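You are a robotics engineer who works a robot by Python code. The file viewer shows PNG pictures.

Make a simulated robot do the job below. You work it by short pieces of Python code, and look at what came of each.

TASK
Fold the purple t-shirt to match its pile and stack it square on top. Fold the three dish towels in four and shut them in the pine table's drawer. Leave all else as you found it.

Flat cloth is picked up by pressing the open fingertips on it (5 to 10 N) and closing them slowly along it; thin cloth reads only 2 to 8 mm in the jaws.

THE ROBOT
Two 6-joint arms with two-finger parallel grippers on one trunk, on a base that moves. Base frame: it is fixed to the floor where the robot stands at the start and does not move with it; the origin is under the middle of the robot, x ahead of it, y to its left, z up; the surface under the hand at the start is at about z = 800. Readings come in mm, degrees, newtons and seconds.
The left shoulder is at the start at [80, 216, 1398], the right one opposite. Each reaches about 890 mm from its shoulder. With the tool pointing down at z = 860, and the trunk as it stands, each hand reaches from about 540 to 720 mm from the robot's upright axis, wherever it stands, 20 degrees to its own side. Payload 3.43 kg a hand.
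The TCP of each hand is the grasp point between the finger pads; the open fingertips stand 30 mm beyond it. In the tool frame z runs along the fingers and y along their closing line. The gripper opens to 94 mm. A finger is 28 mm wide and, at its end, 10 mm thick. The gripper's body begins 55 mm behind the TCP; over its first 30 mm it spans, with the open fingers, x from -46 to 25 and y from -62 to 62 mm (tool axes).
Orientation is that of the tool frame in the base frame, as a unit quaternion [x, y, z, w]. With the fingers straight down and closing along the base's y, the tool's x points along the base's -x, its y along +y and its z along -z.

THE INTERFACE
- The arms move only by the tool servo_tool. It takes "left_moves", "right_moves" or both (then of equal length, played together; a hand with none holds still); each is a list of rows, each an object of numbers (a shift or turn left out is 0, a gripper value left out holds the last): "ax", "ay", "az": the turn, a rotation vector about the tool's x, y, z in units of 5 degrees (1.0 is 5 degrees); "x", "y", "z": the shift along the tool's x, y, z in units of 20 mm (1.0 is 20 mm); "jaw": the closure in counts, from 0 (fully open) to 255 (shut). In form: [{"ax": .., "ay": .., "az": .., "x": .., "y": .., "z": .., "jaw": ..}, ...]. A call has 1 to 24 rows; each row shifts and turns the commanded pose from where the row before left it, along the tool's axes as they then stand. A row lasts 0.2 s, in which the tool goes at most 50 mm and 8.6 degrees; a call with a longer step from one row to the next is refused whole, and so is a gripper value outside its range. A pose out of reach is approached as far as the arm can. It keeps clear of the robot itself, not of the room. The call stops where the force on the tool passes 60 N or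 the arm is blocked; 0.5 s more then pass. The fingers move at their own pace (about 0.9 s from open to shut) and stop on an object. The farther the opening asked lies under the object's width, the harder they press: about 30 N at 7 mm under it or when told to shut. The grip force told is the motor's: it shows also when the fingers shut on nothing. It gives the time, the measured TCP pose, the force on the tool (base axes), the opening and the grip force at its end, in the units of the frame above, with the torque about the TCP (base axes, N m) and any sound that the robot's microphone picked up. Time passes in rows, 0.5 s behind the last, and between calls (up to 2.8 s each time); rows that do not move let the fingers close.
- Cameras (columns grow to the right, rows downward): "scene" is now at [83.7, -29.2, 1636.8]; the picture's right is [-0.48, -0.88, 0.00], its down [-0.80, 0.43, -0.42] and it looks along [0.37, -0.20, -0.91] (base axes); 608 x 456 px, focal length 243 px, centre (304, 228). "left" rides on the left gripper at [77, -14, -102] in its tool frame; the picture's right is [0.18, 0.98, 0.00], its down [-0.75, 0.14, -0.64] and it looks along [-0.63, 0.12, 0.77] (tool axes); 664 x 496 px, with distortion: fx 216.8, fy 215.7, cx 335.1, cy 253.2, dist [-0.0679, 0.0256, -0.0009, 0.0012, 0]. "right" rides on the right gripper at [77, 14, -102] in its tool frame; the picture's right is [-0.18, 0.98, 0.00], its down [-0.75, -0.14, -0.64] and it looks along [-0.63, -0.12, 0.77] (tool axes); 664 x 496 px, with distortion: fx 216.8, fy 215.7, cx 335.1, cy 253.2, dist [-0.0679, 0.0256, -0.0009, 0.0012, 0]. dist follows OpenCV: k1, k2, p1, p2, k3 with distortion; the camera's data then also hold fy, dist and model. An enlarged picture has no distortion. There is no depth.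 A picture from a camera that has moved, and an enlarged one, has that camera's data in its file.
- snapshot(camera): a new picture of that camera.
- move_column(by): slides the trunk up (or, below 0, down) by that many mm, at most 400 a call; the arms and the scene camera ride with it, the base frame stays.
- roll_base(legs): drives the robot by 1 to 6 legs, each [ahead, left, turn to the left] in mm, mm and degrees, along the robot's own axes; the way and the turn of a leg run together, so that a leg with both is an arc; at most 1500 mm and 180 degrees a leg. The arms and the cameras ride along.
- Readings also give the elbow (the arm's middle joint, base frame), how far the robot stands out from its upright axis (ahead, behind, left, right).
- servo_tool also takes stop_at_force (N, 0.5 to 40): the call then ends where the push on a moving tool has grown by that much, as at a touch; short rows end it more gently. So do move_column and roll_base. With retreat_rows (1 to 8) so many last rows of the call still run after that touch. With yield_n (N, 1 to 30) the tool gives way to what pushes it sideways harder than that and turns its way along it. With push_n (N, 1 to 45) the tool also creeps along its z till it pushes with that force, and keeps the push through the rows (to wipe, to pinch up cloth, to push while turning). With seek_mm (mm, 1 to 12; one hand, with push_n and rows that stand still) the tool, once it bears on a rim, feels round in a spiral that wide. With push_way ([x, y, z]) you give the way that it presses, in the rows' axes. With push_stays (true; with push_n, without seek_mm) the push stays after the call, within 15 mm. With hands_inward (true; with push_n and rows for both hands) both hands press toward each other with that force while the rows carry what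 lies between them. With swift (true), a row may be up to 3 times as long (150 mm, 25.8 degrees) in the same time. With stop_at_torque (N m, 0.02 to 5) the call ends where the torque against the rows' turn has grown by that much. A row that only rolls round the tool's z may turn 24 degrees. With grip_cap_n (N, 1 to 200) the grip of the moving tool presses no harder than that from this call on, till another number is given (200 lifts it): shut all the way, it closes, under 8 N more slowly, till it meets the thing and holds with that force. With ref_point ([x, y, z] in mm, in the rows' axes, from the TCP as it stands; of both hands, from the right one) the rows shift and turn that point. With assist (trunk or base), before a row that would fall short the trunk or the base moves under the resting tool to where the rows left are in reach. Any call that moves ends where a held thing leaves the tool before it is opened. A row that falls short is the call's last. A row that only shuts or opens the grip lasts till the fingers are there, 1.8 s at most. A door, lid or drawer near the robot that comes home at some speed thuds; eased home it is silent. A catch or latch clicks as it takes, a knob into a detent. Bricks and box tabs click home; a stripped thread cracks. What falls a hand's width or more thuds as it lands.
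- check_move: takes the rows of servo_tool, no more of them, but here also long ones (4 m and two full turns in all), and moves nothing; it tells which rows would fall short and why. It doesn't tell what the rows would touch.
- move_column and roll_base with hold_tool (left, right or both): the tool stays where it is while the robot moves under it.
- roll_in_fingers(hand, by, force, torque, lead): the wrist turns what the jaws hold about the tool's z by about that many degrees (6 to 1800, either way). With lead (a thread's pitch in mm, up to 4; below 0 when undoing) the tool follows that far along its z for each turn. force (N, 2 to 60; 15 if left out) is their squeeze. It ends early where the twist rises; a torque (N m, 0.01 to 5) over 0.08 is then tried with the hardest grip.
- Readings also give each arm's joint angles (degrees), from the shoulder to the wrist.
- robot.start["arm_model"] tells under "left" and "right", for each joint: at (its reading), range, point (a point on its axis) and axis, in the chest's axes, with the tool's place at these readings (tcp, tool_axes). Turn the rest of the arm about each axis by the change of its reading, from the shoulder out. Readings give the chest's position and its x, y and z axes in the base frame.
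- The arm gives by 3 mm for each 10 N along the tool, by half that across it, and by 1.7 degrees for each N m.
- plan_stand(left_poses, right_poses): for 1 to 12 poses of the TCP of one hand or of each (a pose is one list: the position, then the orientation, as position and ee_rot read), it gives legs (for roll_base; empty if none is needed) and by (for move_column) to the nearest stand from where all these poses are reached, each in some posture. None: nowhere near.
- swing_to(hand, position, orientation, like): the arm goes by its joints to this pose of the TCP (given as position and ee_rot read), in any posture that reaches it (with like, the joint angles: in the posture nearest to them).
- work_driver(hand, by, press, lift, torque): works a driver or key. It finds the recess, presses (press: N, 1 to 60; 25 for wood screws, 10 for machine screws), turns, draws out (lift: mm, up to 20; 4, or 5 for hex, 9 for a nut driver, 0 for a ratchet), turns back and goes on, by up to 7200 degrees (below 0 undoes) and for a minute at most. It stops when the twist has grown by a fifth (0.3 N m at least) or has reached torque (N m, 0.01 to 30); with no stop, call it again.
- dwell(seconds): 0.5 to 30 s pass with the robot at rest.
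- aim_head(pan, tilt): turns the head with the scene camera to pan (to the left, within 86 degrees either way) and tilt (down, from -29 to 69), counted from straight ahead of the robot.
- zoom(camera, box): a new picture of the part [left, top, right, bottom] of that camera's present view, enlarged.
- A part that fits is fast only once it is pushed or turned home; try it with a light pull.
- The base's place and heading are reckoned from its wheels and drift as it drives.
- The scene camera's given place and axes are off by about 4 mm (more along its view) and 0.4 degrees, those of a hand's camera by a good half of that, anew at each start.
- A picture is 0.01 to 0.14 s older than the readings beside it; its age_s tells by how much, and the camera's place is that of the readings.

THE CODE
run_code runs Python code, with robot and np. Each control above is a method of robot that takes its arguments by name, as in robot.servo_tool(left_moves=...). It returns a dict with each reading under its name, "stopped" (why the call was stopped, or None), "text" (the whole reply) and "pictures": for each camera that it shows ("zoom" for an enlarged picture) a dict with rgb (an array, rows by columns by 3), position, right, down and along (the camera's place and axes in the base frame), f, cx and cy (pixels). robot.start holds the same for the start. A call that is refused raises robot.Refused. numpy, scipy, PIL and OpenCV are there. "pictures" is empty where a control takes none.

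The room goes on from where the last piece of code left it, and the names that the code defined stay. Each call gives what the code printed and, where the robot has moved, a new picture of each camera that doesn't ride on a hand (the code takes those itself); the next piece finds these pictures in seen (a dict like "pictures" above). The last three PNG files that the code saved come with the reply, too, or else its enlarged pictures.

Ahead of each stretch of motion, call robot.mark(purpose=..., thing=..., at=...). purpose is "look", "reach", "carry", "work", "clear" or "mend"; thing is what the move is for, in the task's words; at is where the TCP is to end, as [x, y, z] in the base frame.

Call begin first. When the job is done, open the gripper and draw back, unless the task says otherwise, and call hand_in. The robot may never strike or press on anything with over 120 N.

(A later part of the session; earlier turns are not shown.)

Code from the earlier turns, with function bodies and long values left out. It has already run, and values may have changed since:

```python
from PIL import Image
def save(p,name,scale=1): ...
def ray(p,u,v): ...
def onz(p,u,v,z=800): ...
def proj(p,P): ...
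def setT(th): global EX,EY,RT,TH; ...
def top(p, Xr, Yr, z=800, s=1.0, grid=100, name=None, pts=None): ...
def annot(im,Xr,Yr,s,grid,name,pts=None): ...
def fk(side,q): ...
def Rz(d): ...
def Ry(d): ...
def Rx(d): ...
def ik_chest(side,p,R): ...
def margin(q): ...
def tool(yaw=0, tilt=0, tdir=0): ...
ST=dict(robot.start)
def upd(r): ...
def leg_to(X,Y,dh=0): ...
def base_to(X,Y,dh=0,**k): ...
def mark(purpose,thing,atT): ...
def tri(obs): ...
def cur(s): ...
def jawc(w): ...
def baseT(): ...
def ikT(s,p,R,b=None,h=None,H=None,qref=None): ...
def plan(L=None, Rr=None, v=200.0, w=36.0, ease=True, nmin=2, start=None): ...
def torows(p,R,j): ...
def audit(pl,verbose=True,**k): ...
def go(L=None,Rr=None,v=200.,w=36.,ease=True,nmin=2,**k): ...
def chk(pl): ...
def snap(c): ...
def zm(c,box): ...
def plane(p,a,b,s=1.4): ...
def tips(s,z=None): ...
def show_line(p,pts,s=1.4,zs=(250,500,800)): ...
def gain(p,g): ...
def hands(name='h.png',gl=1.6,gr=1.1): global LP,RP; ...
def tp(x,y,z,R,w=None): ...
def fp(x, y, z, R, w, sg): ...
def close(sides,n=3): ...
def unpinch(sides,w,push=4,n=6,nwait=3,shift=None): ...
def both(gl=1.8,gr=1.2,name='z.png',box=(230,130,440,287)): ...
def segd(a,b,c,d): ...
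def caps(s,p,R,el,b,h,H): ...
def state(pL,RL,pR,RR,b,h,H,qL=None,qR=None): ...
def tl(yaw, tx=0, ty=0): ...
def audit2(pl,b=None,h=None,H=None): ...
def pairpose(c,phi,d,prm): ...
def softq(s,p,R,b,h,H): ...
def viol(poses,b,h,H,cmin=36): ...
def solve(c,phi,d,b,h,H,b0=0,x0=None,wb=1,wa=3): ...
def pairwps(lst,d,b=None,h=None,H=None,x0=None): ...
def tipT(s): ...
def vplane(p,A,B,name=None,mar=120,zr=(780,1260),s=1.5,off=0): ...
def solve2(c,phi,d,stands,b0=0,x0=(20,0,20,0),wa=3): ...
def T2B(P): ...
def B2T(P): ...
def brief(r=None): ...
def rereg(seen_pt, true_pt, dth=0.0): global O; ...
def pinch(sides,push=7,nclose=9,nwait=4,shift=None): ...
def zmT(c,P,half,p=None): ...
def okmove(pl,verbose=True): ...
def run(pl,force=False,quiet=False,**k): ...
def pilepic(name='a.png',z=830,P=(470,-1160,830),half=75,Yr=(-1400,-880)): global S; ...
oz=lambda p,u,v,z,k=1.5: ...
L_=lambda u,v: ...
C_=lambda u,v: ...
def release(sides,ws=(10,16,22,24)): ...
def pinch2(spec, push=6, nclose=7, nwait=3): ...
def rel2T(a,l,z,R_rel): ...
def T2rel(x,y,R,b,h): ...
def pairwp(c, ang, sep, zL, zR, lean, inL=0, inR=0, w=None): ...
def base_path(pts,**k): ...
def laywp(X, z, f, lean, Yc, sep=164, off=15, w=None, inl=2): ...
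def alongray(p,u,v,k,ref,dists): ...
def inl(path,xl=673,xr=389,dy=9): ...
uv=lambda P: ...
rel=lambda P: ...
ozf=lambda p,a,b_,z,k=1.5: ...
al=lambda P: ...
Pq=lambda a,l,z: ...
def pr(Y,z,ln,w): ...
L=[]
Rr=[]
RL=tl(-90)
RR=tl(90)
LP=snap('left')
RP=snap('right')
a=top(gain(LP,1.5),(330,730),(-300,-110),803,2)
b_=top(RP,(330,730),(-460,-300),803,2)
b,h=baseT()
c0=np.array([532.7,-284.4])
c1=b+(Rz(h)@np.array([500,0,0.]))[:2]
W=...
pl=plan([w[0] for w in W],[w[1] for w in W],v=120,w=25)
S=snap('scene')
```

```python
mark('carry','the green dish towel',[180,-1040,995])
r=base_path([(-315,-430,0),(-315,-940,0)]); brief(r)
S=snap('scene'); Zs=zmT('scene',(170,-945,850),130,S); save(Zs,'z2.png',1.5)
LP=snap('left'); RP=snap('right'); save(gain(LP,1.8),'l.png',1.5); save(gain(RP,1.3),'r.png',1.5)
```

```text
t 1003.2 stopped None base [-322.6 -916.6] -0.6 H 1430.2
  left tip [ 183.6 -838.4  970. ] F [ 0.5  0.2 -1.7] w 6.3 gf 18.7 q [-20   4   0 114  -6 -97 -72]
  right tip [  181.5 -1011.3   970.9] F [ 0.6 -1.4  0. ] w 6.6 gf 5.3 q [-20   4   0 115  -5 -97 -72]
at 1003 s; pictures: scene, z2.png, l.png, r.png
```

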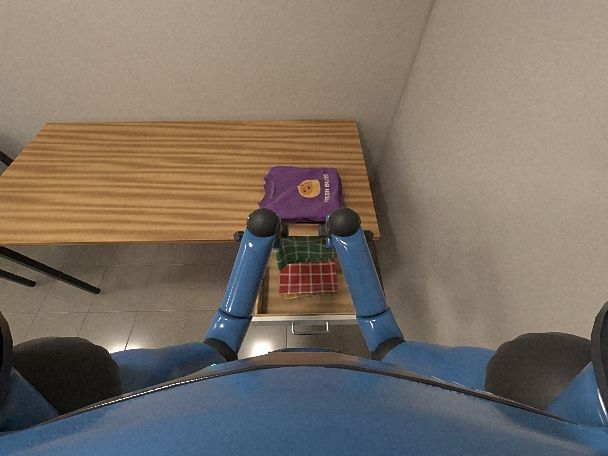

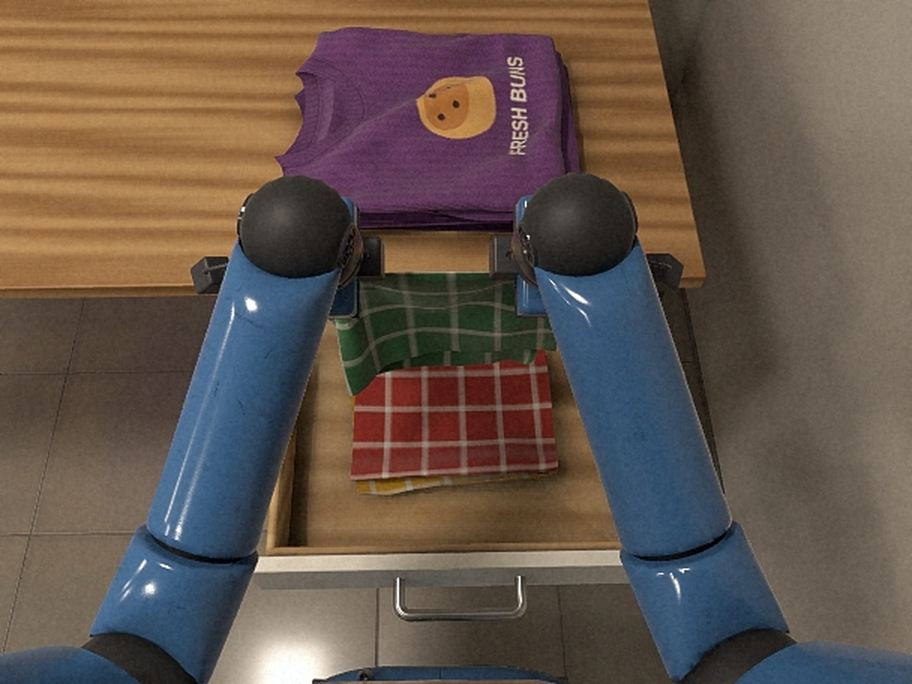

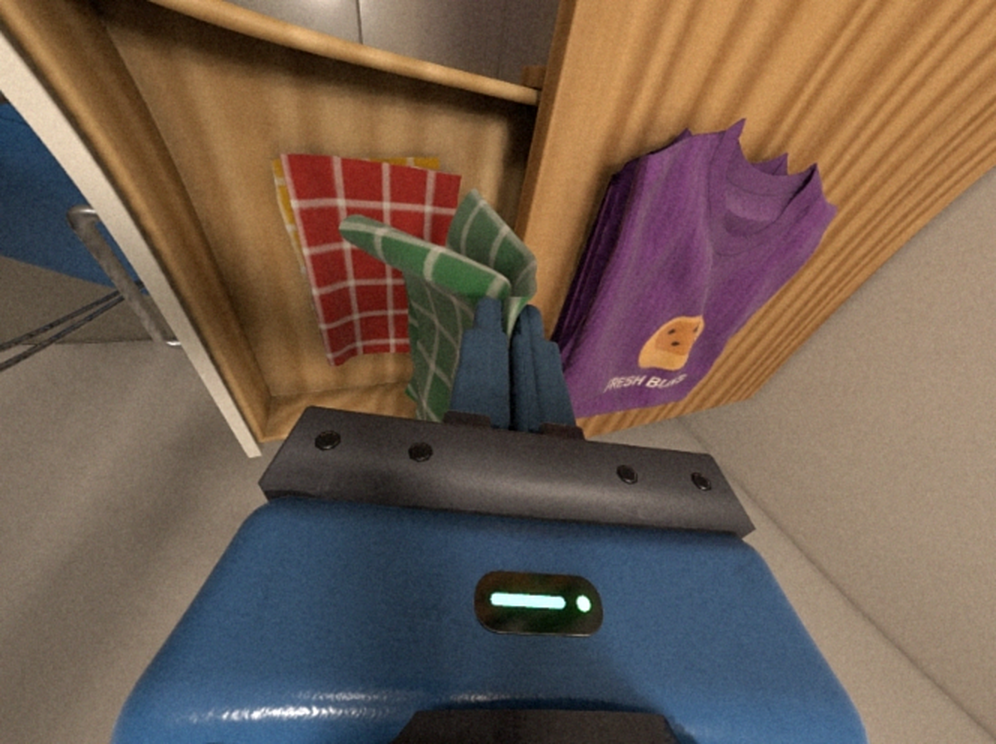

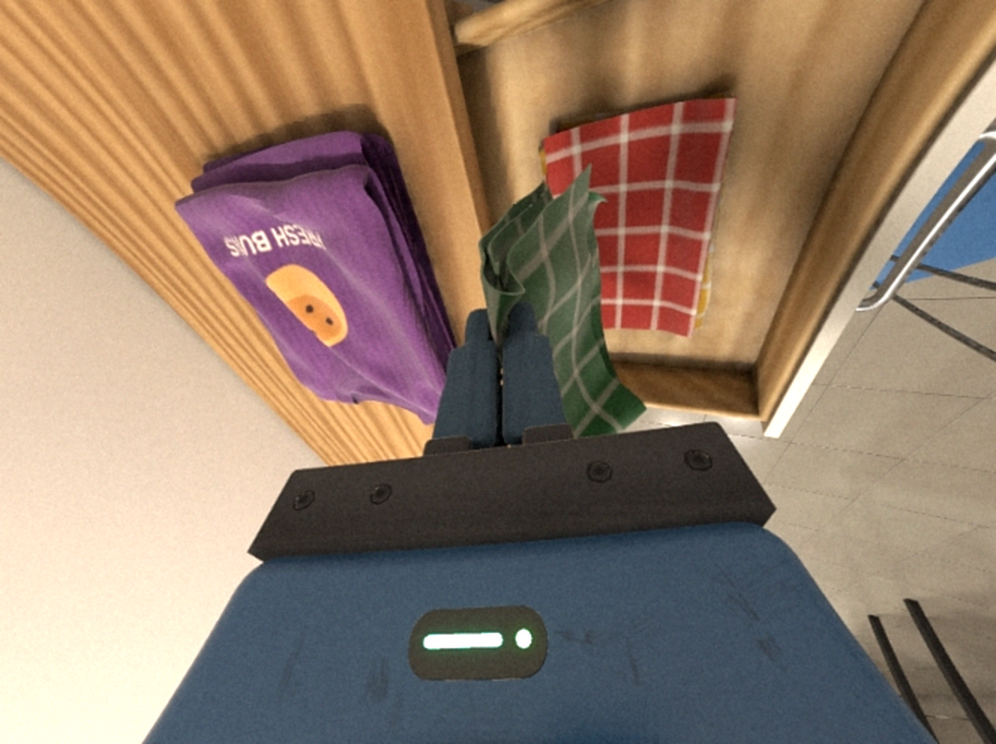

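```python
k=1.5
e1,e2,e3=oz(Zs,5,288,800),oz(Zs,190,286,800),oz(Zs,705,276,800); h1,h2=oz(Zs,403,613,720),oz(Zs,523,612,720); print(e1,e2,e3,h1,h2)
dth=np.degrees(np.arctan2(e3[0]-e1[0],e1[1]-e3[1])); rereg(((h1+h2)/2)[:2],(-70,-954),dth); print(dth,oz(Zs,5,288,800),oz(Zs,705,276,800)); brief()
print('flare',tri([(Zs,352/k,396/k),(LP,342/k,226/k),(RP,647/k,407/k)]))
print('near R outer',tri([(Zs,556/k,351/k),(RP,590/k,165/k)]),'inner',tri([(Zs,527/k,364/k),(RP,606/k,202/k)]))
print('red nearL',tri([(Zs,352/k,478/k),(LP,281/k,155/k)]),'nearR',tri([(Zs,557/k,470/k),(RP,736/k,98/k)]))
print([oz(LP,474,190,z) for z in (835,845)])
```

```text
[ 273. -416.  800.] [ 273. -633.  800.] [  281. -1241.   800.] [ -74. -885.  720.] [  -75. -1010.   720.]
0.555578024245865 [ 282. -425.  800.] [  283. -1251.   800.]
t 1003.2 stopped None base [-317.8 -920.7] -1.2 H 1430.2
  left tip [ 189.2 -847.4  970. ] F [ 0.5  0.2 -1.7] w 6.3 gf 18.7 q [-20   4   0 114  -6 -97 -72]
  right tip [  185.4 -1020.3   970.9] F [ 0.6 -1.4  0. ] w 6.6 gf 5.3 q [-20   4   0 115  -5 -97 -72]
flare (array([ 120. , -843.4,  848.4]), [0.8, 3.3, 3.2])
near R outer (array([  165. , -1057.9,   850.2]), [1.0, 1.0]) inner (array([  159.5, -1029.1,   828.8]), [1.7, 1.7])
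red nearL (array([  77.7, -832.7,  707.8]), [0.8, 0.8]) nearR (array([   77.1, -1065.3,   723.6]), [0.1, 0.1])
[array([ 214., -819.,  835.]), array([ 211., -817.,  845.])]
at 1003 s; pictures: none, as the robot has not moved
```

```python
Yc=-948
r=go([tp(215,Yc+86,895,tl(-112,10,-2))],[tp(220,Yc-87,895,tl(90,12,2))],v=80,w=20)
upd(robot.dwell(seconds=1.5))
S=snap('scene'); Zs=zmT('scene',(200,-945,800),60,S); save(gain(Zs,1.3),'z2.png',1.5)
LP=snap('left'); RP=snap('right'); ZL=zm('left',(200,110,470,312)); ZR=zm('right',(200,110,470,312)); Image.fromarray(np.hstack([gain(ZL,1.9)['rgb'],gain(ZR,1.4)['rgb']])).save('z.png')
```

```text
t 1005.2 stopped None base [-317.8 -920.7] -1.2 H 1430.2
  left tip [ 215.1 -861.6  894.7] F [ 1.6 -1.1 -1.2] w 6.3 gf 19.0 q [-18  12   0  92  -1 -94 -93]
  right tip [  220.1 -1034.3   895.2] F [-0.5  1.   1.4] w 6.6 gf 5.1 q [-14  11   0  94  -1 -92 -76]
  err left [ 0.1  0.5 -0.3] 0.3
  err right [-0.   0.7  0.2] 0.3
at 1007 s; pictures: scene, z2.png, z.png
```

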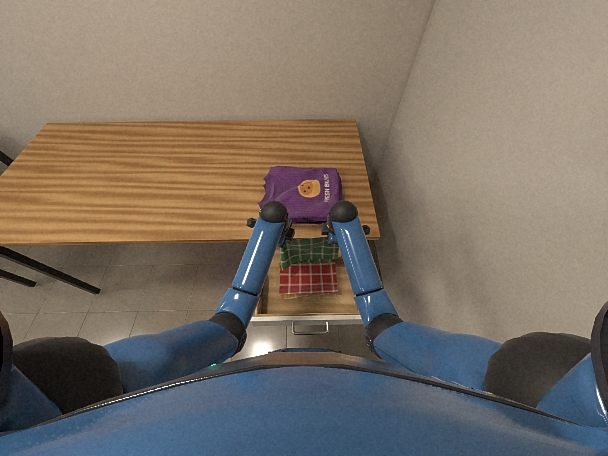

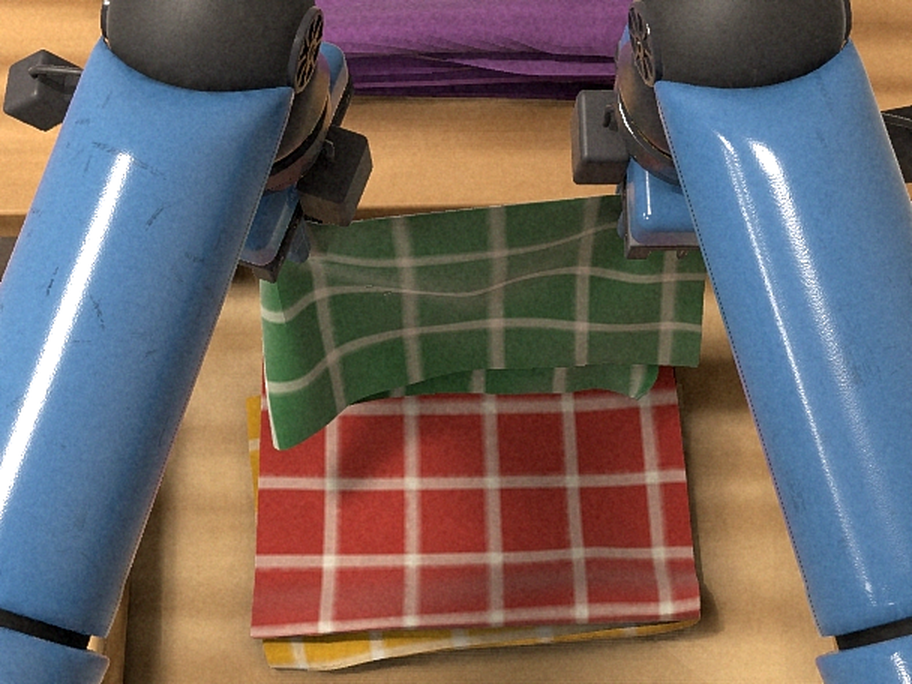

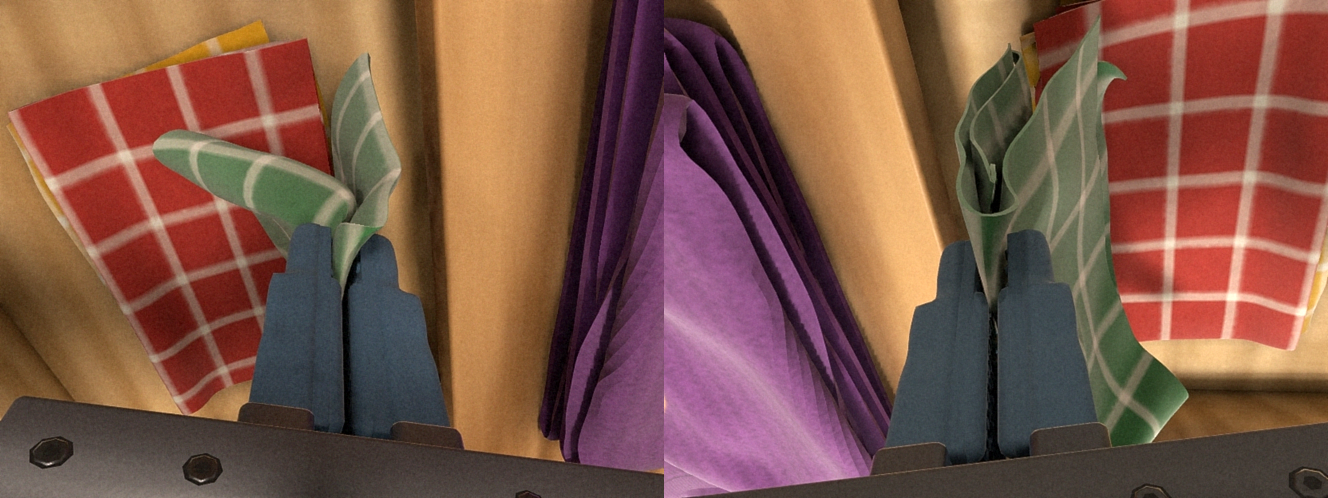

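```python
k=1.5
print('flare',tri([(Zs,278/k,450/k),(ZL,156,145),(ZR,1188-664,396)]))
print('line at hem',tri([(Zs,338/k,413/k),(ZR,1143-664,345)]))
print('cross1',tri([(Zs,333/k,352/k),(ZR,1120-664,393)]))
print('fold at line',tri([(Zs,268/k,388/k),(ZL,200,157)]),tri([(Zs,268/k,317/k),(ZL,253,190)]))
print('far corner',[oz(ZL,364,54,z,1) for z in (760,770)],'far R',[oz(ZR,1010-664,45,z,1) for z in (755,765)])
print('hem mid',[oz(Zs,480,394,z) for z in (752,760)])
```

```text
flare (array([ 153.5, -848.3,  772.7]), [0.5, 3.2, 2.9])
line at hem (array([ 179.8, -878.3,  756.4]), [0.6, 0.6])
cross1 (array([ 194. , -877.9,  800.3]), [1.6, 1.6])
fold at line (array([ 176.4, -846.7,  803.6]), [2.8, 2.8]) (array([ 195.6, -849. ,  846.4]), [2.4, 2.4])
far corner [array([ 260., -837.,  760.]), array([ 258., -835.,  770.])] far R [array([  237., -1064.,   755.]), array([  235., -1066.,   765.])]
hem mid [array([ 192., -955.,  752.]), array([ 188., -954.,  760.])]
at 1007 s; pictures: none, as the robot has not moved
```

```python
path=[(244,866,10,-110),(244,848,12,-108),(214,835,18,-105),(176,814,23,-100),(142,783,26,-95),(116,752,27,-91),(103,735,26,-90)]
L=[tp(X,Yc+86,z-3*(i==6),tl(yw,ln,-2)) for i,(X,z,ln,yw) in enumerate(path)]
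Rr=[tp(X+2,Yc-87,z+2,tl(90,ln,2)) for X,z,ln,yw in path]
pl=plan(L,Rr,v=95); audit(pl); audit2(pl)
mark('carry','the green dish towel',Rr[-1][0])
r=run(pl)
S=snap('scene'); save(gain(zmT('scene',(150,-955,720),62,S),1.3),'z2.png',1.5); both(1.9,1.4,'z.png',(200,110,470,312))
```

```text
audit left rows 15 margin (np.float64(21.4), 0, array([-19.,  13.,   0.,  91.,  -1., -94., -92.])) elbow z 1066 jump 5 end q [-31.  -9.   0.  83. -15. -52. -51.]
 audit right rows 15 margin (np.float64(23.0), 0, array([-14.,  11.,   0.,  93.,  -1., -92., -77.])) elbow z 1066 jump 6 end q [-22. -11.   0.  86. -10. -50. -64.]
 clearance [73, 73, 74, 74, 75, 76, 77, 78, 79, 80, 81, 82, 83, 85, 84, 84]
t 1010.2 stopped None base [-317.8 -920.6] -1.2 H 1430.2
  left tip [ 101.7 -861.3  732.7] F [-0.1 -1.2 -0.6] w 6.3 gf 18.7 q [-31 -10   0  84 -15 -52 -51]
  right tip [  104.4 -1035.7   736.7] F [-0.6  1.3  0.5] w 6.6 gf 5.4 q [-23 -12   0  86 -10 -50 -64]
  err left [-1.2  0.7  0.8] 0.2
  err right [-0.5 -0.7 -0.2] 0.2
at 1010 s; pictures: scene, z2.png, z.png
```

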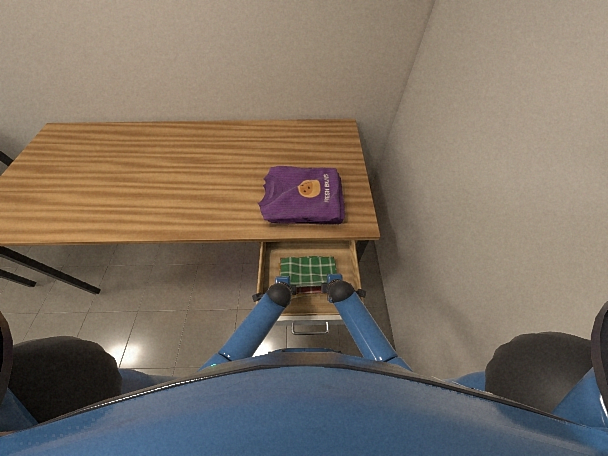

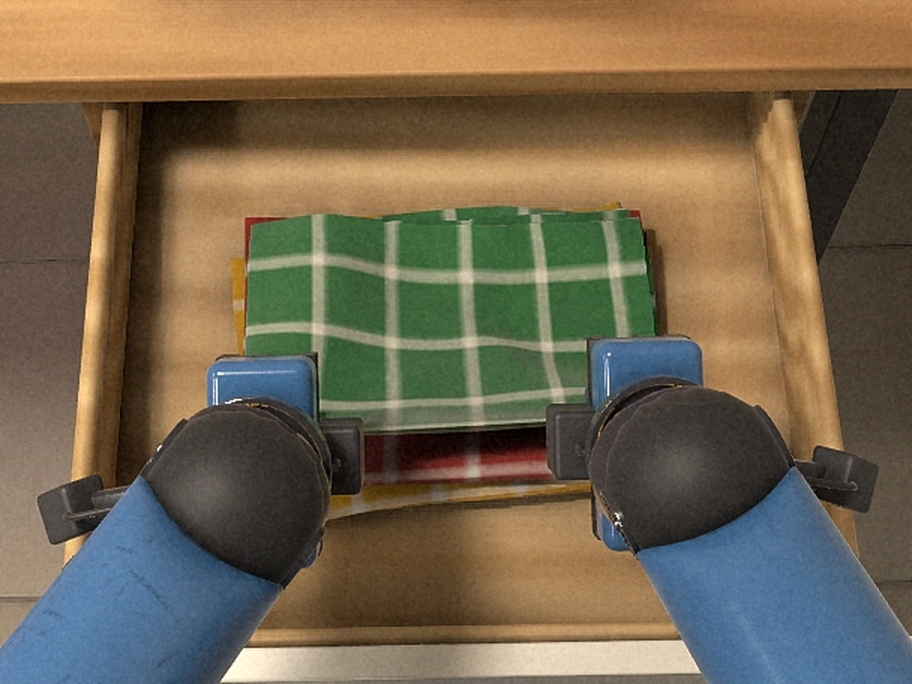

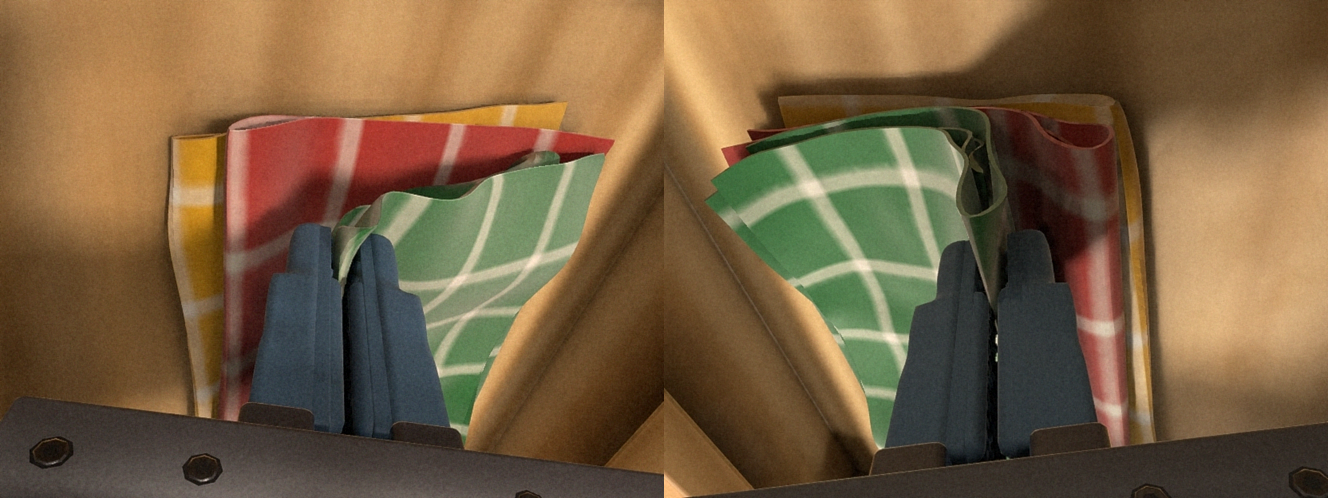

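```python
mark('clear','the green dish towel',[80,-1130,930])
release(['left','right'],(14,22,28))
W=[laywp(X,z,1,ln,Yc,173,0,w) for X,z,ln,w in ((92,739,17,32),(64,740,8,34),(46,750,5,36))]
go([w[0] for w in W],[w[1] for w in W],v=50,w=22,quiet=True)
r=go([tp(50,-845,810,tl(-90,8,0),30),tp(100,-800,870,tl(-90,15,0),20)],[tp(50,-1050,810,tl(90,8,0),34),tp(80,-1110,880,tl(90,18,0),32)],v=170)
S=snap('scene'); ZS=zmT('scene',(150,-955,720),55,S); save(gain(ZS,1.3),'z2.png',1.5)
ZL=zm('left',(200,110,500,335)); ZR=zm('right',(170,110,470,335)); save(gain(ZL,2),'l.png',1.5); save(gain(ZR,1.5),'r.png',1.5)
```

```text
t 1020.7 stopped None base [-317.8 -920.6] -1.2 H 1430.2
  left tip [ 100.2 -800.1  869.8] F [ 0.1  0.  -1.1] w 21.3 gf 0.0 q [-17 -11   0 113  -4 -88 -72]
  right tip [   79.3 -1110.1   880.1] F [ 0.2 -1.8  1.8] w 31.8 gf 0.0 q [ -8 -17   0 119  -2 -84 -83]
  err left [ 0.4 -0.1 -0.2] 0.5
  err right [-0.7 -0.2  0.1] 0.2
at 1021 s; pictures: scene, z2.png, l.png, r.png
```

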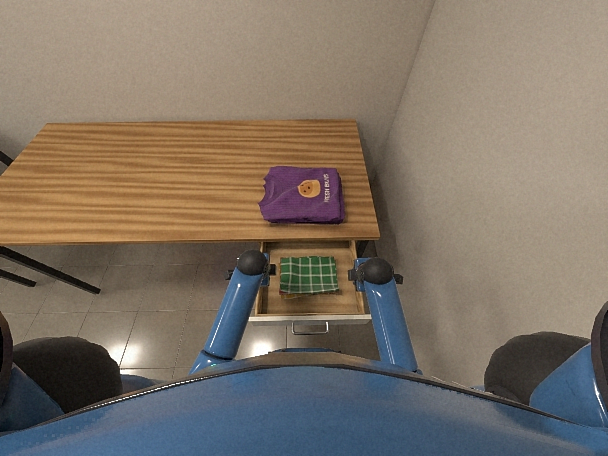

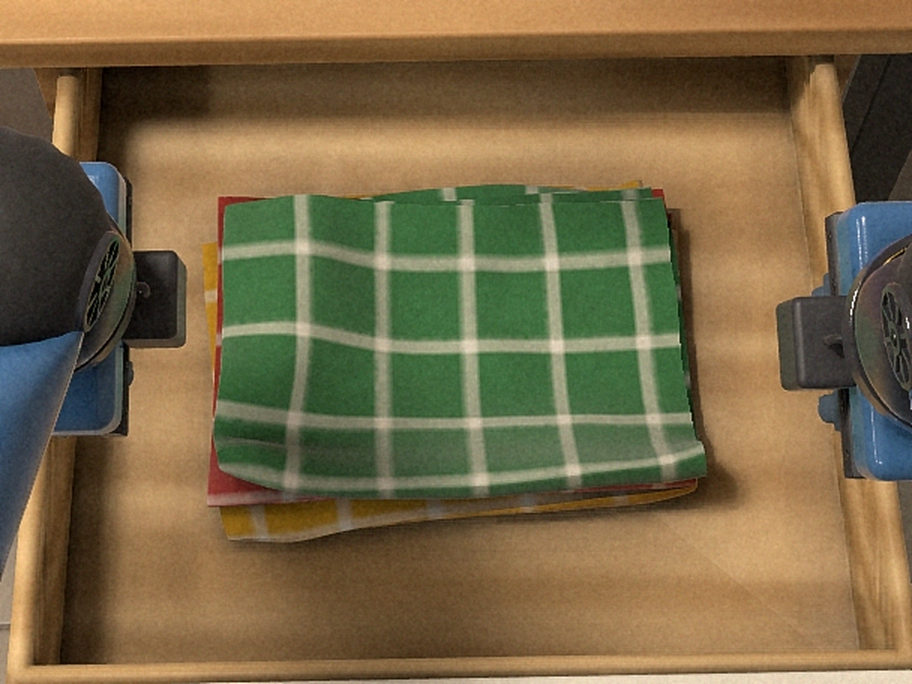

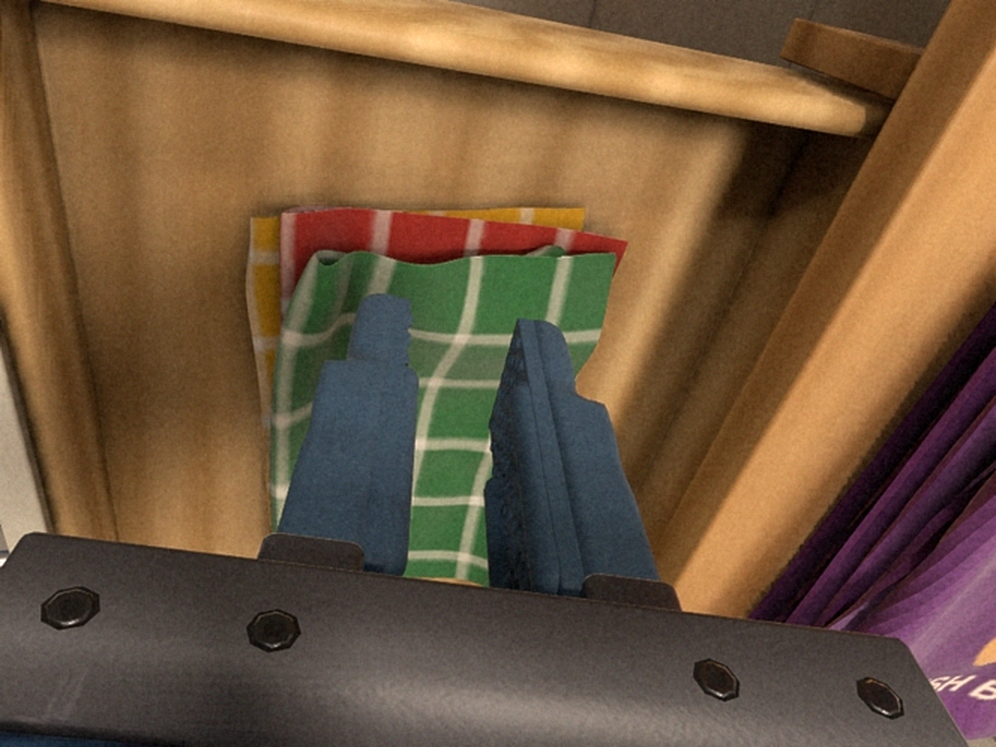

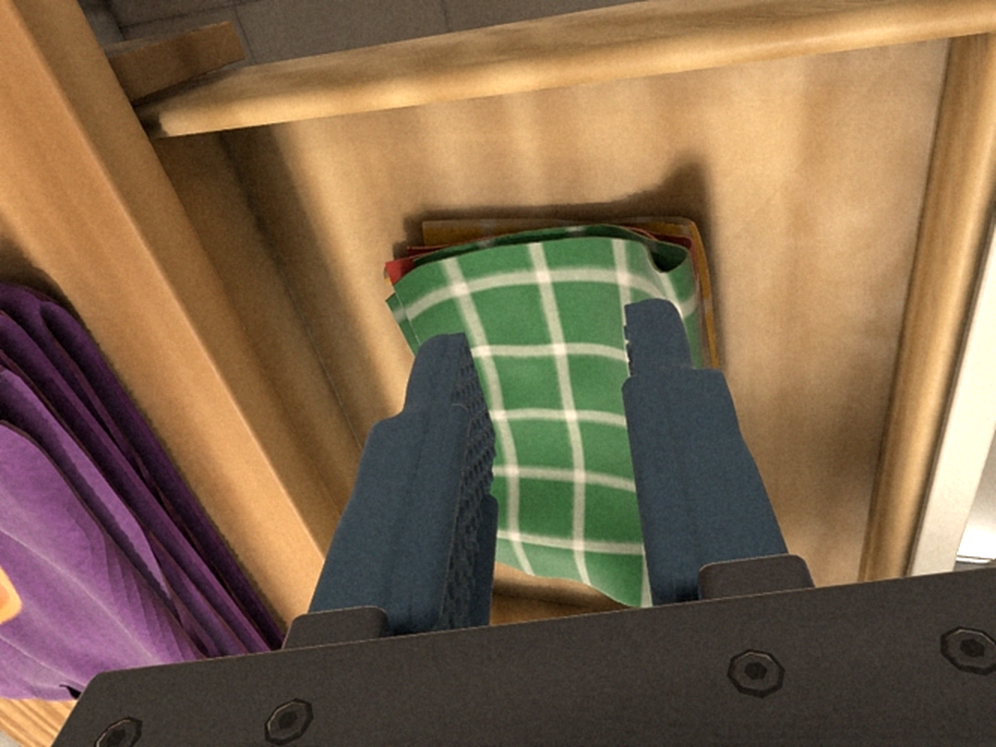

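```python
k=1.5
print('far L',tri([(ZS,226/k,207/k),(ZL,615/k,254/k)]))
print('near L',tri([(ZS,218/k,465/k),(ZL,318/k,252/k)]))
print('edge line A',tri([(ZS,222/k,258/k),(ZL,564/k,257/k)]),'B',tri([(ZS,221/k,332/k),(ZL,476/k,257/k)]),'C',tri([(ZS,217/k,408/k),(ZL,385/k,258/k)]))
print('hump cross',tri([(ZS,303/k,329/k),(ZL,464/k,338/k),(ZR,579/k,545/k)]))
print('near R',tri([(ZS,707/k,462/k),(ZR,668/k,270/k)]))
print('far R',tri([(ZS,664/k,199/k),(ZR,394/k,287/k)]))
print('cross R',tri([(ZS,649/k,421/k),(ZR,621/k,275/k)]),tri([(ZS,642/k,342/k),(ZR,541/k,276/k)]),tri([(ZS,633/k,257/k),(ZR,460/k,288/k)]))
save(gain(zm('left',(280,165,400,255)),2.2),'z.png',1.5)
```

```text
far L (array([ 230.7, -835.5,  712.5]), [0.1, 0.1])
near L (array([  89.2, -837.4,  728.6]), [0.7, 0.7])
edge line A (array([ 199. , -835. ,  721.9]), [0.8, 0.8]) B (array([ 156.8, -836.3,  725.7]), [0.1, 0.1]) C (array([ 115.6, -836.3,  732.9]), [0.4, 0.4])
hump cross (array([ 157.9, -876.4,  724.1]), [0.6, 2.1, 2.4])
near R (array([   80.4, -1068.6,   745.6]), [0.3, 0.3])
far R (array([  218.4, -1060.6,   735.3]), [1.9, 1.9])
cross R (array([  112.9, -1048.1,   705.5]), [1.0, 1.0]) (array([  154.7, -1048. ,   703. ]), [1.3, 1.3]) (array([  198.4, -1046. ,   708.7]), [1.7, 1.7])
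at 1021 s; pictures: z.png
```

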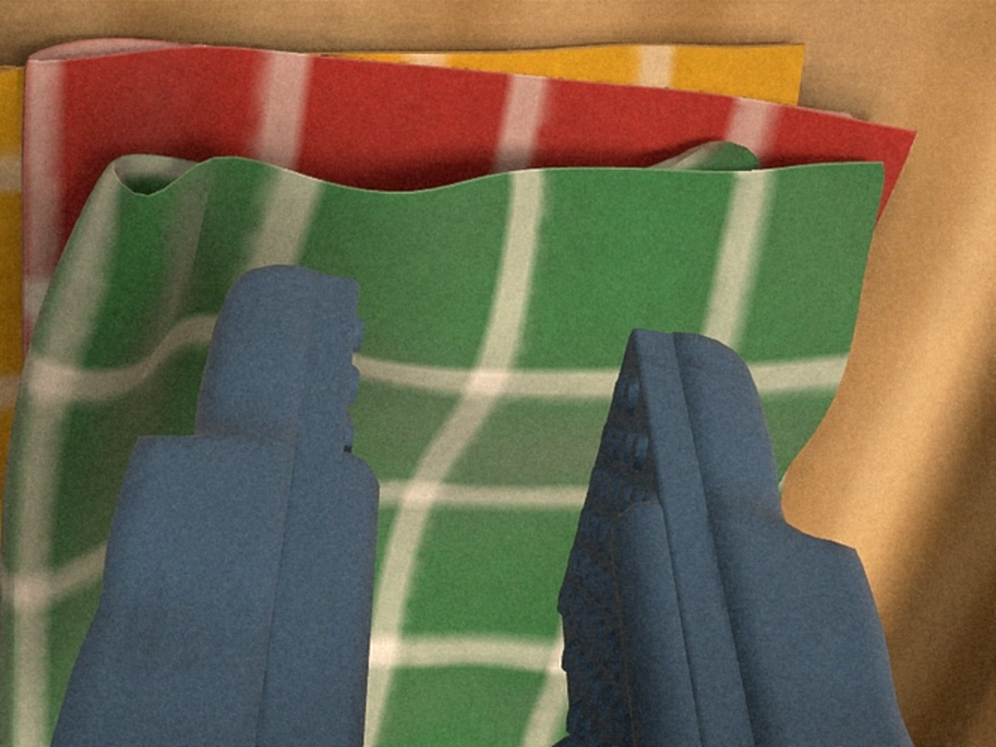

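```python
mark('work','the dish towels',[112,-1052,735])
RLp=tl(-90,4,0); RRp=tl(90,4,0)
L=[tp(128,-852,790,RLp,62),tp(128,-856,745,RLp,62),tp(123,-853,722,RLp,62),tp(119,-850,704,RLp,62)]
Rr=[tp(124,-1055,795,RRp,62),tp(124,-1054,752,RRp,62),tp(116,-1055,726,RRp,62),tp(109,-1056,704,RRp,62)]
run(plan(L[:2],Rr[:2],v=130),quiet=True)
r=run(plan(L[2:],Rr[2:],v=35),stop_at_force=7)
both(1.9,1.4,'z.png',(200,110,470,312))
```

```text
t 1025.3 stopped None base [-317.8 -920.6] -1.2 H 1430.2
  left tip [ 119.5 -850.8  704.6] F [1.1 0.5 1.4] w 61.6 gf 0.5 q [-22   6   0  66  -2 -68 -67]
  right tip [  108.5 -1056.3   704.3] F [-0.5  0.1  1.9] w 61.9 gf 0.1 q [-15   2   0  70  -1 -69 -75]
  err left [ 0.4 -0.7  0.6] 0.3
  err right [-0.6 -0.2  0.3] 0.1
at 1025 s; pictures: scene, z.png
```

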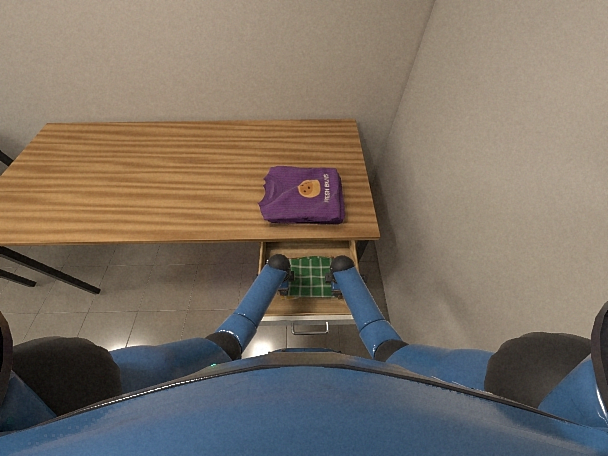

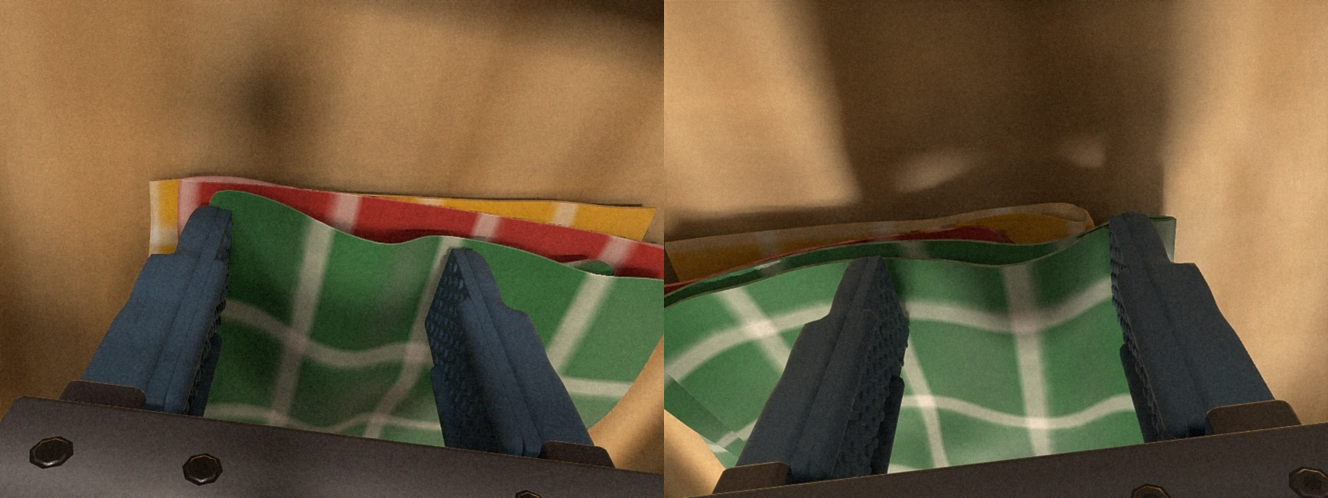

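```python
brief()
```

```text
t 1025.3 stopped None base [-317.8 -920.6] -1.2 H 1430.2
  left tip [ 119.5 -850.8  704.6] F [1.1 0.5 1.4] w 61.6 gf 0.5 q [-22   6   0  66  -2 -68 -67]
  right tip [  108.5 -1056.3   704.3] F [-0.5  0.1  1.9] w 61.9 gf 0.1 q [-15   2   0  70  -1 -69 -75]
at 1025 s; pictures: none, as the robot has not moved
```

```python
RD=tl(90,40,0)
for H in (1430,1400,1370):
    for bx in (-415,):
        out=[]
        for X in (-60,0,100,200,260):
            p,R,_=tp(X,-954,708,RD)
            pl_,Rl_,_=tp(20,-760,930,tl(-90,4,0))
            s=state(pl_,Rl_,p,R,np.array([bx,-920.6]),-1.2,H,np.array(ST['left_joint angles']),np.array(ST['right_joint angles']))
            out.append(None if s is None else (s[0],s[1],s[2]))
        print(H,bx,out)
pl=plan([tp(119.5,-851,760,tl(-90,4,0)),tp(119,-830,840,tl(-90,4,0)),tp(118,-760,900,tl(-90,4,0))],
        [tp(108.5,-1056,760,tl(90,4,0)),tp(100,-1056,840,tl(90,12,0)),tp(85,-1040,880,tl(90,22,0))],v=160)
audit(pl);audit2(pl);print(okmove(pl))
```

```text
1430 -415 [(np.float64(4.7), np.float64(50.8), 196), (np.float64(4.7), np.float64(49.0), 172), (np.float64(4.7), np.float64(33.3), 149), None, None]
1400 -415 [(np.float64(-0.9), np.float64(50.8), 191), (np.float64(-0.9), np.float64(57.1), 172), (np.float64(-0.9), np.float64(44.1), 149), (np.float64(-0.9), np.float64(16.8), 139), None]
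1370 -415 [(np.float64(-6.4), np.float64(49.1), 172), (np.float64(-6.4), np.float64(54.9), 172), (np.float64(-6.4), np.float64(53.0), 149), (np.float64(-6.4), np.float64(30.9), 139), (np.float64(-6.4), np.float64(-5.3), 146)]
 audit left rows 9 margin (np.float64(10.2), 9, array([  -8.,   -2.,    0.,  110.,   -1., -105.,  -81.])) elbow z 1067 jump 7 end q [  -8.   -2.    0.  110.   -1. -105.  -81.]
 audit right rows 9 margin (np.float64(29.4), 5, array([-17.,  -8.,   0., 104.,  -3., -86., -75.])) elbow z 1066 jump 8 end q [-23. -15.   0. 117.  -8. -81. -68.]
 clearance [110, 109, 109, 110, 117, 127, 139, 155, 175, 184]
True
at 1025 s; pictures: scene
```

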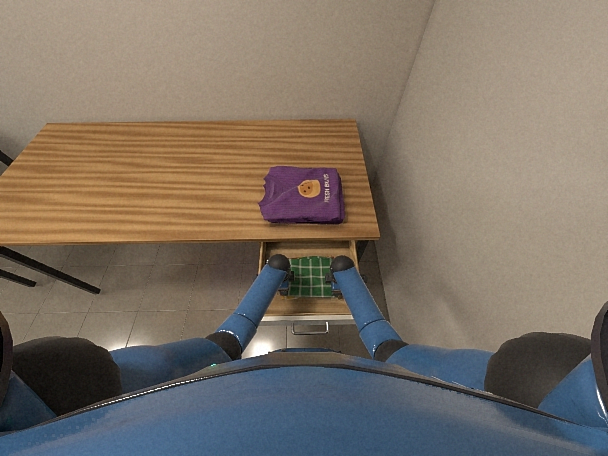

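```python
mark('clear','the dish towels',[85,-1040,908])
run(pl)
hands('h.png')
sp=snap('scene'); z=zmT('scene',[150,-950,720],60,sp); save(gain(z,1.3),'z.png',1.5)
```

```text
t 1027.6 stopped None base [-317.8 -920.6] -1.2 H 1430.2
  left tip [ 118.1 -759.8  899.8] F [ 1.3  0.1 -0.8] w 61.6 gf 0.1 q [  -8   -2    0  111   -1 -105  -82]
  right tip [   85.5 -1040.4   879.7] F [-0.5 -0.1  1. ] w 61.9 gf 0.0 q [-24 -15   0 117  -8 -81 -67]
  err left [ 0.2  0.2 -0.2] 0.3
  err right [ 0.6 -0.4 -0.2] 0.2
at 1028 s; pictures: scene, h.png, z.png
```

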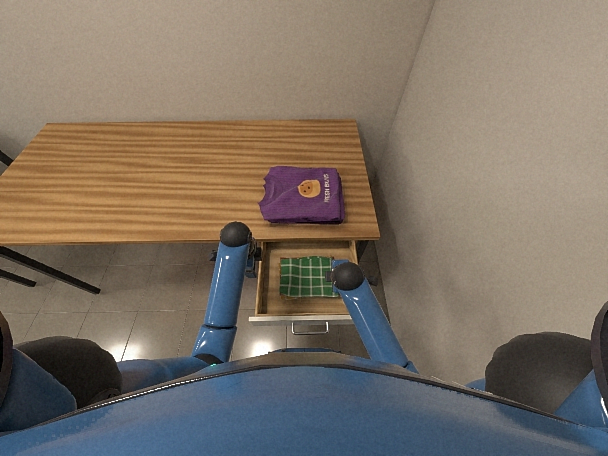

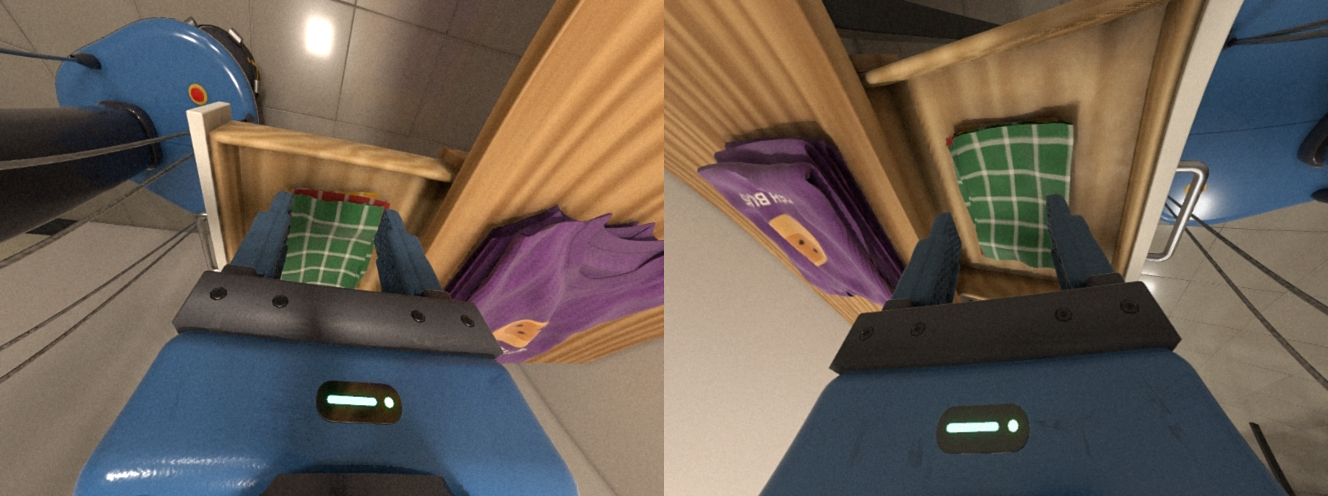

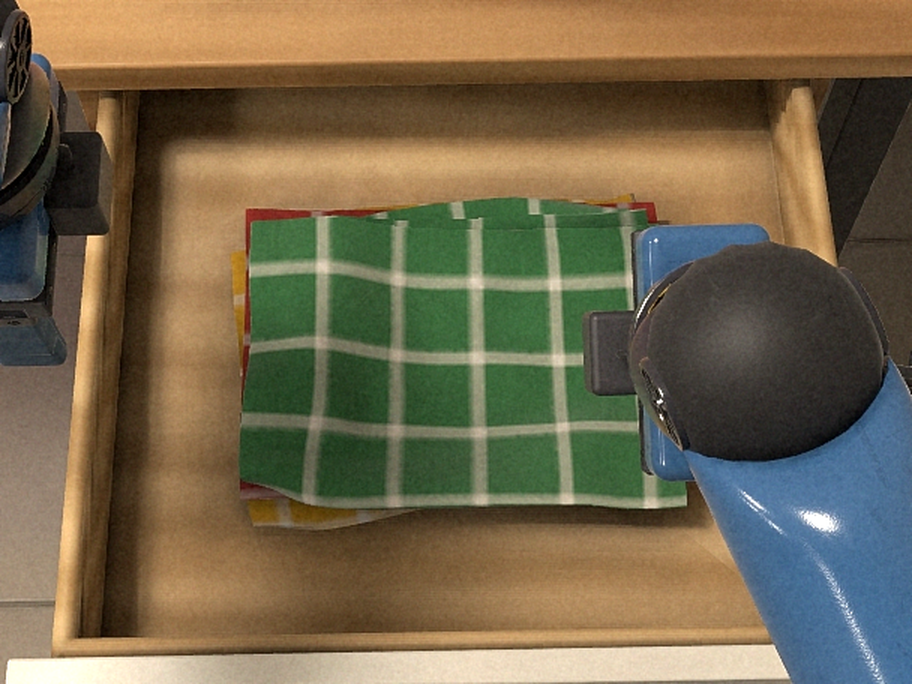

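```python
ZL=zmT('left',[150,-920,725],90,LP); ZR=zmT('right',[150,-930,725],110,RP); ZS=z
save(gain(ZL,1.6),'zl.png',1.5); save(gain(ZR,1.4),'zr.png',1.5)
# plane sweep: best height per patch between scene and right/left views
import cv2
Xr=(60,260);Yr=(-1080,-810)
def gray(im):
    im=im.astype(np.float32); g=im[...,0]; g=g-cv2.GaussianBlur(g,(0,0),14); return g
zs=np.arange(690,775,2.)
for nm,Z in (('L',ZL),('R',ZR)):
    sc=[]
    for zz in zs:
        a=gray(top(ZS,Xr,Yr,zz)); b=gray(top(Z,Xr,Yr,zz))
        f=lambda x:cv2.GaussianBlur(x,(0,0),14)
        sc.append(f(a*b)/np.sqrt(f(a*a)*f(b*b)+1e-6))
    sc=np.array(sc); k=sc.argmax(0); m=sc.max(0)
    print(nm)
    for X in (225,190,155,120,90):
        print(X,[ (int(zs[k[Xr[1]-X,Yr[1]-Y]]),round(float(m[Xr[1]-X,Yr[1]-Y]),1)) for Y in (-840,-870,-900,-930,-960,-990)])
```

```text
L
225 [(716, 0.6), (720, 0.6), (754, 0.3), (704, 0.6), (704, 0.8), (708, 0.7)]
190 [(718, 0.8), (722, 0.9), (754, 0.7), (702, 0.9), (700, 1.0), (700, 0.9)]
155 [(716, 0.8), (722, 0.9), (704, 0.6), (700, 0.9), (698, 1.0), (698, 1.0)]
120 [(718, 0.8), (718, 0.8), (704, 0.7), (702, 0.9), (698, 0.8), (700, 0.7)]
90 [(716, 0.8), (714, 0.8), (708, 0.6), (708, 0.5), (708, 0.4), (714, 0.4)]
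R
225 [(710, 0.8), (718, 0.7), (702, 0.7), (702, 0.8), (702, 0.8), (706, 0.7)]
190 [(712, 0.8), (720, 0.8), (702, 0.7), (700, 0.7), (700, 0.7), (698, 0.6)]
155 [(710, 0.7), (720, 0.8), (722, 0.6), (702, 0.7), (698, 0.7), (700, 0.7)]
120 [(718, 0.6), (720, 0.8), (766, 0.7), (768, 0.8), (700, 0.7), (702, 0.6)]
90 [(716, 0.5), (714, 0.6), (766, 0.5), (766, 0.6), (766, 0.8), (774, 0.7)]
at 1028 s; pictures: zl.png, zr.png
```

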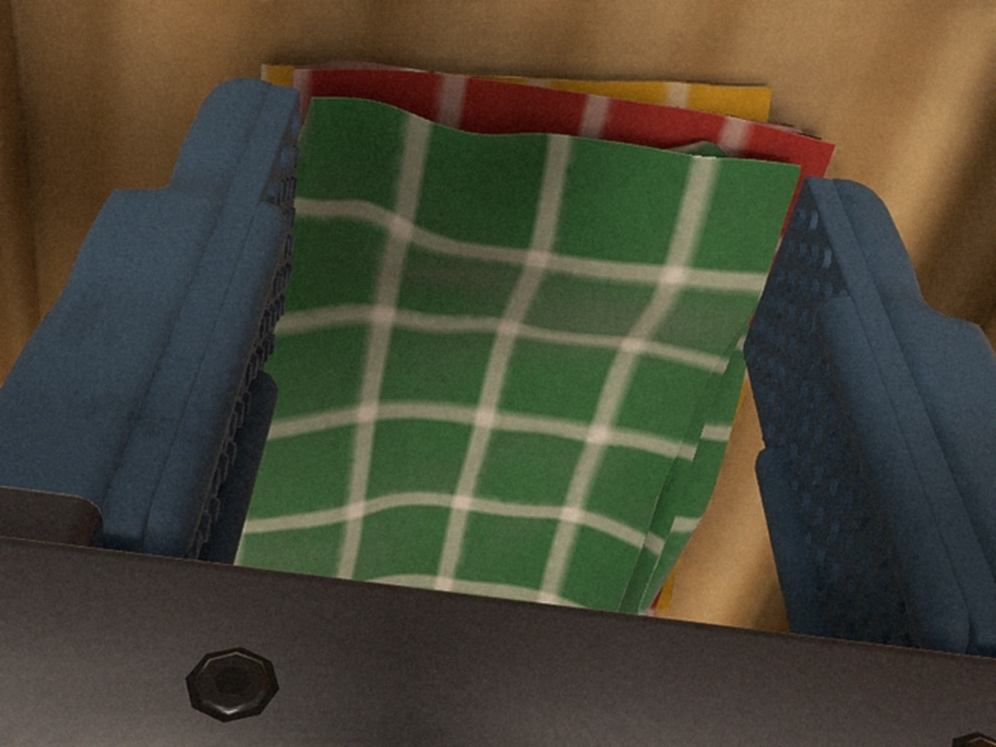

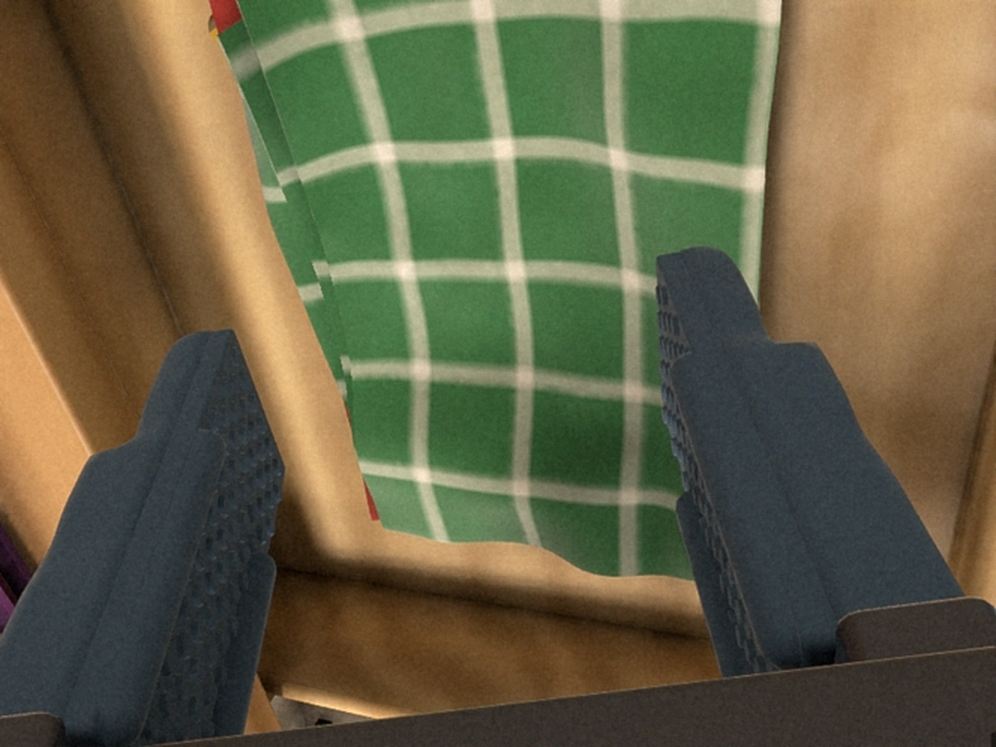

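```python
mark('reach',"the pine table's drawer",[-79,-954,731])
r=base_to(-414,-920,-1.2) if False else None
for H in (1370,1360,1350):
    out=[]
    for X in (-60,0,100,200,262):
        p,R,_=tp(X,-954,708,RD)
        pl_,Rl_,_=tp(22,-758,900-(1430-H),tl(-90,4,0))
        s=state(pl_,Rl_,p,R,np.array([-414,-918.6]),-1.2,H,np.array(ST['left_joint angles']),np.array(ST['right_joint angles']))
        out.append(None if s is None else (float(s[0]),float(s[1]),s[2]))
    print(H,out)
```

```text
1370 [(10.1, 48.8, 161), (10.1, 54.6, 144), (10.1, 53.3, 116), (10.1, 31.5, 115), None]
1360 [(10.1, 48.2, 156), (10.1, 54.0, 141), (10.1, 56.0, 113), (10.1, 35.1, 112), (10.1, 8.9, 120)]
1350 [(10.1, 47.6, 151), (10.1, 53.5, 135), (10.1, 58.5, 111), (10.1, 38.4, 109), (10.1, 15.7, 119)]
at 1028 s; pictures: none, as the robot has not moved
```

```python
upd(robot.roll_base(legs=[[-96,0,0]]))
upd(robot.move_column(by=-75))
brief()
hands('h.png')
sp=snap('scene'); z=zmT('scene',[-50,-954,720],50,sp); save(gain(z,1.3),'z.png',1.5)
print(proj(z,T2B(np.array([[-70,-891,720],[-70,-1017,720],[-38,-954,772.]])))*1.5)
zr=zmT('right',[-65,-954,720],120,RP); save(gain(zr,1.3),'zr.png',1.5)
print(proj(zr,T2B(np.array([[-70,-891,720],[-70,-954,720],[-70,-1017,720],[-38,-954,772.]])))*1.5)
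```

```text
t 1030.8 stopped None base [-413.2 -920. ] -1.1 H 1355.3
  left tip [  20.8 -757.9  825.2] F [ 1.8 -0.2  0.6] w 61.6 gf 0.2 q [  -8   -2    0  111   -1 -105  -82]
  right tip [  -11.9 -1038.3   804.9] F [-0.1 -0.3  0.6] w 61.9 gf 0.1 q [-24 -15   0 117  -8 -81 -67]
[[307.50848893 404.10338774]
 [625.81364706 398.08635848]
 [467.30432962 279.52953293]]
[[490.12793326 530.14747694]
 [505.32225774 377.57850339]
 [526.57300762 164.19586162]
 [349.69946167 494.27614115]]
at 1031 s; pictures: scene, h.png, z.png, zr.png
```

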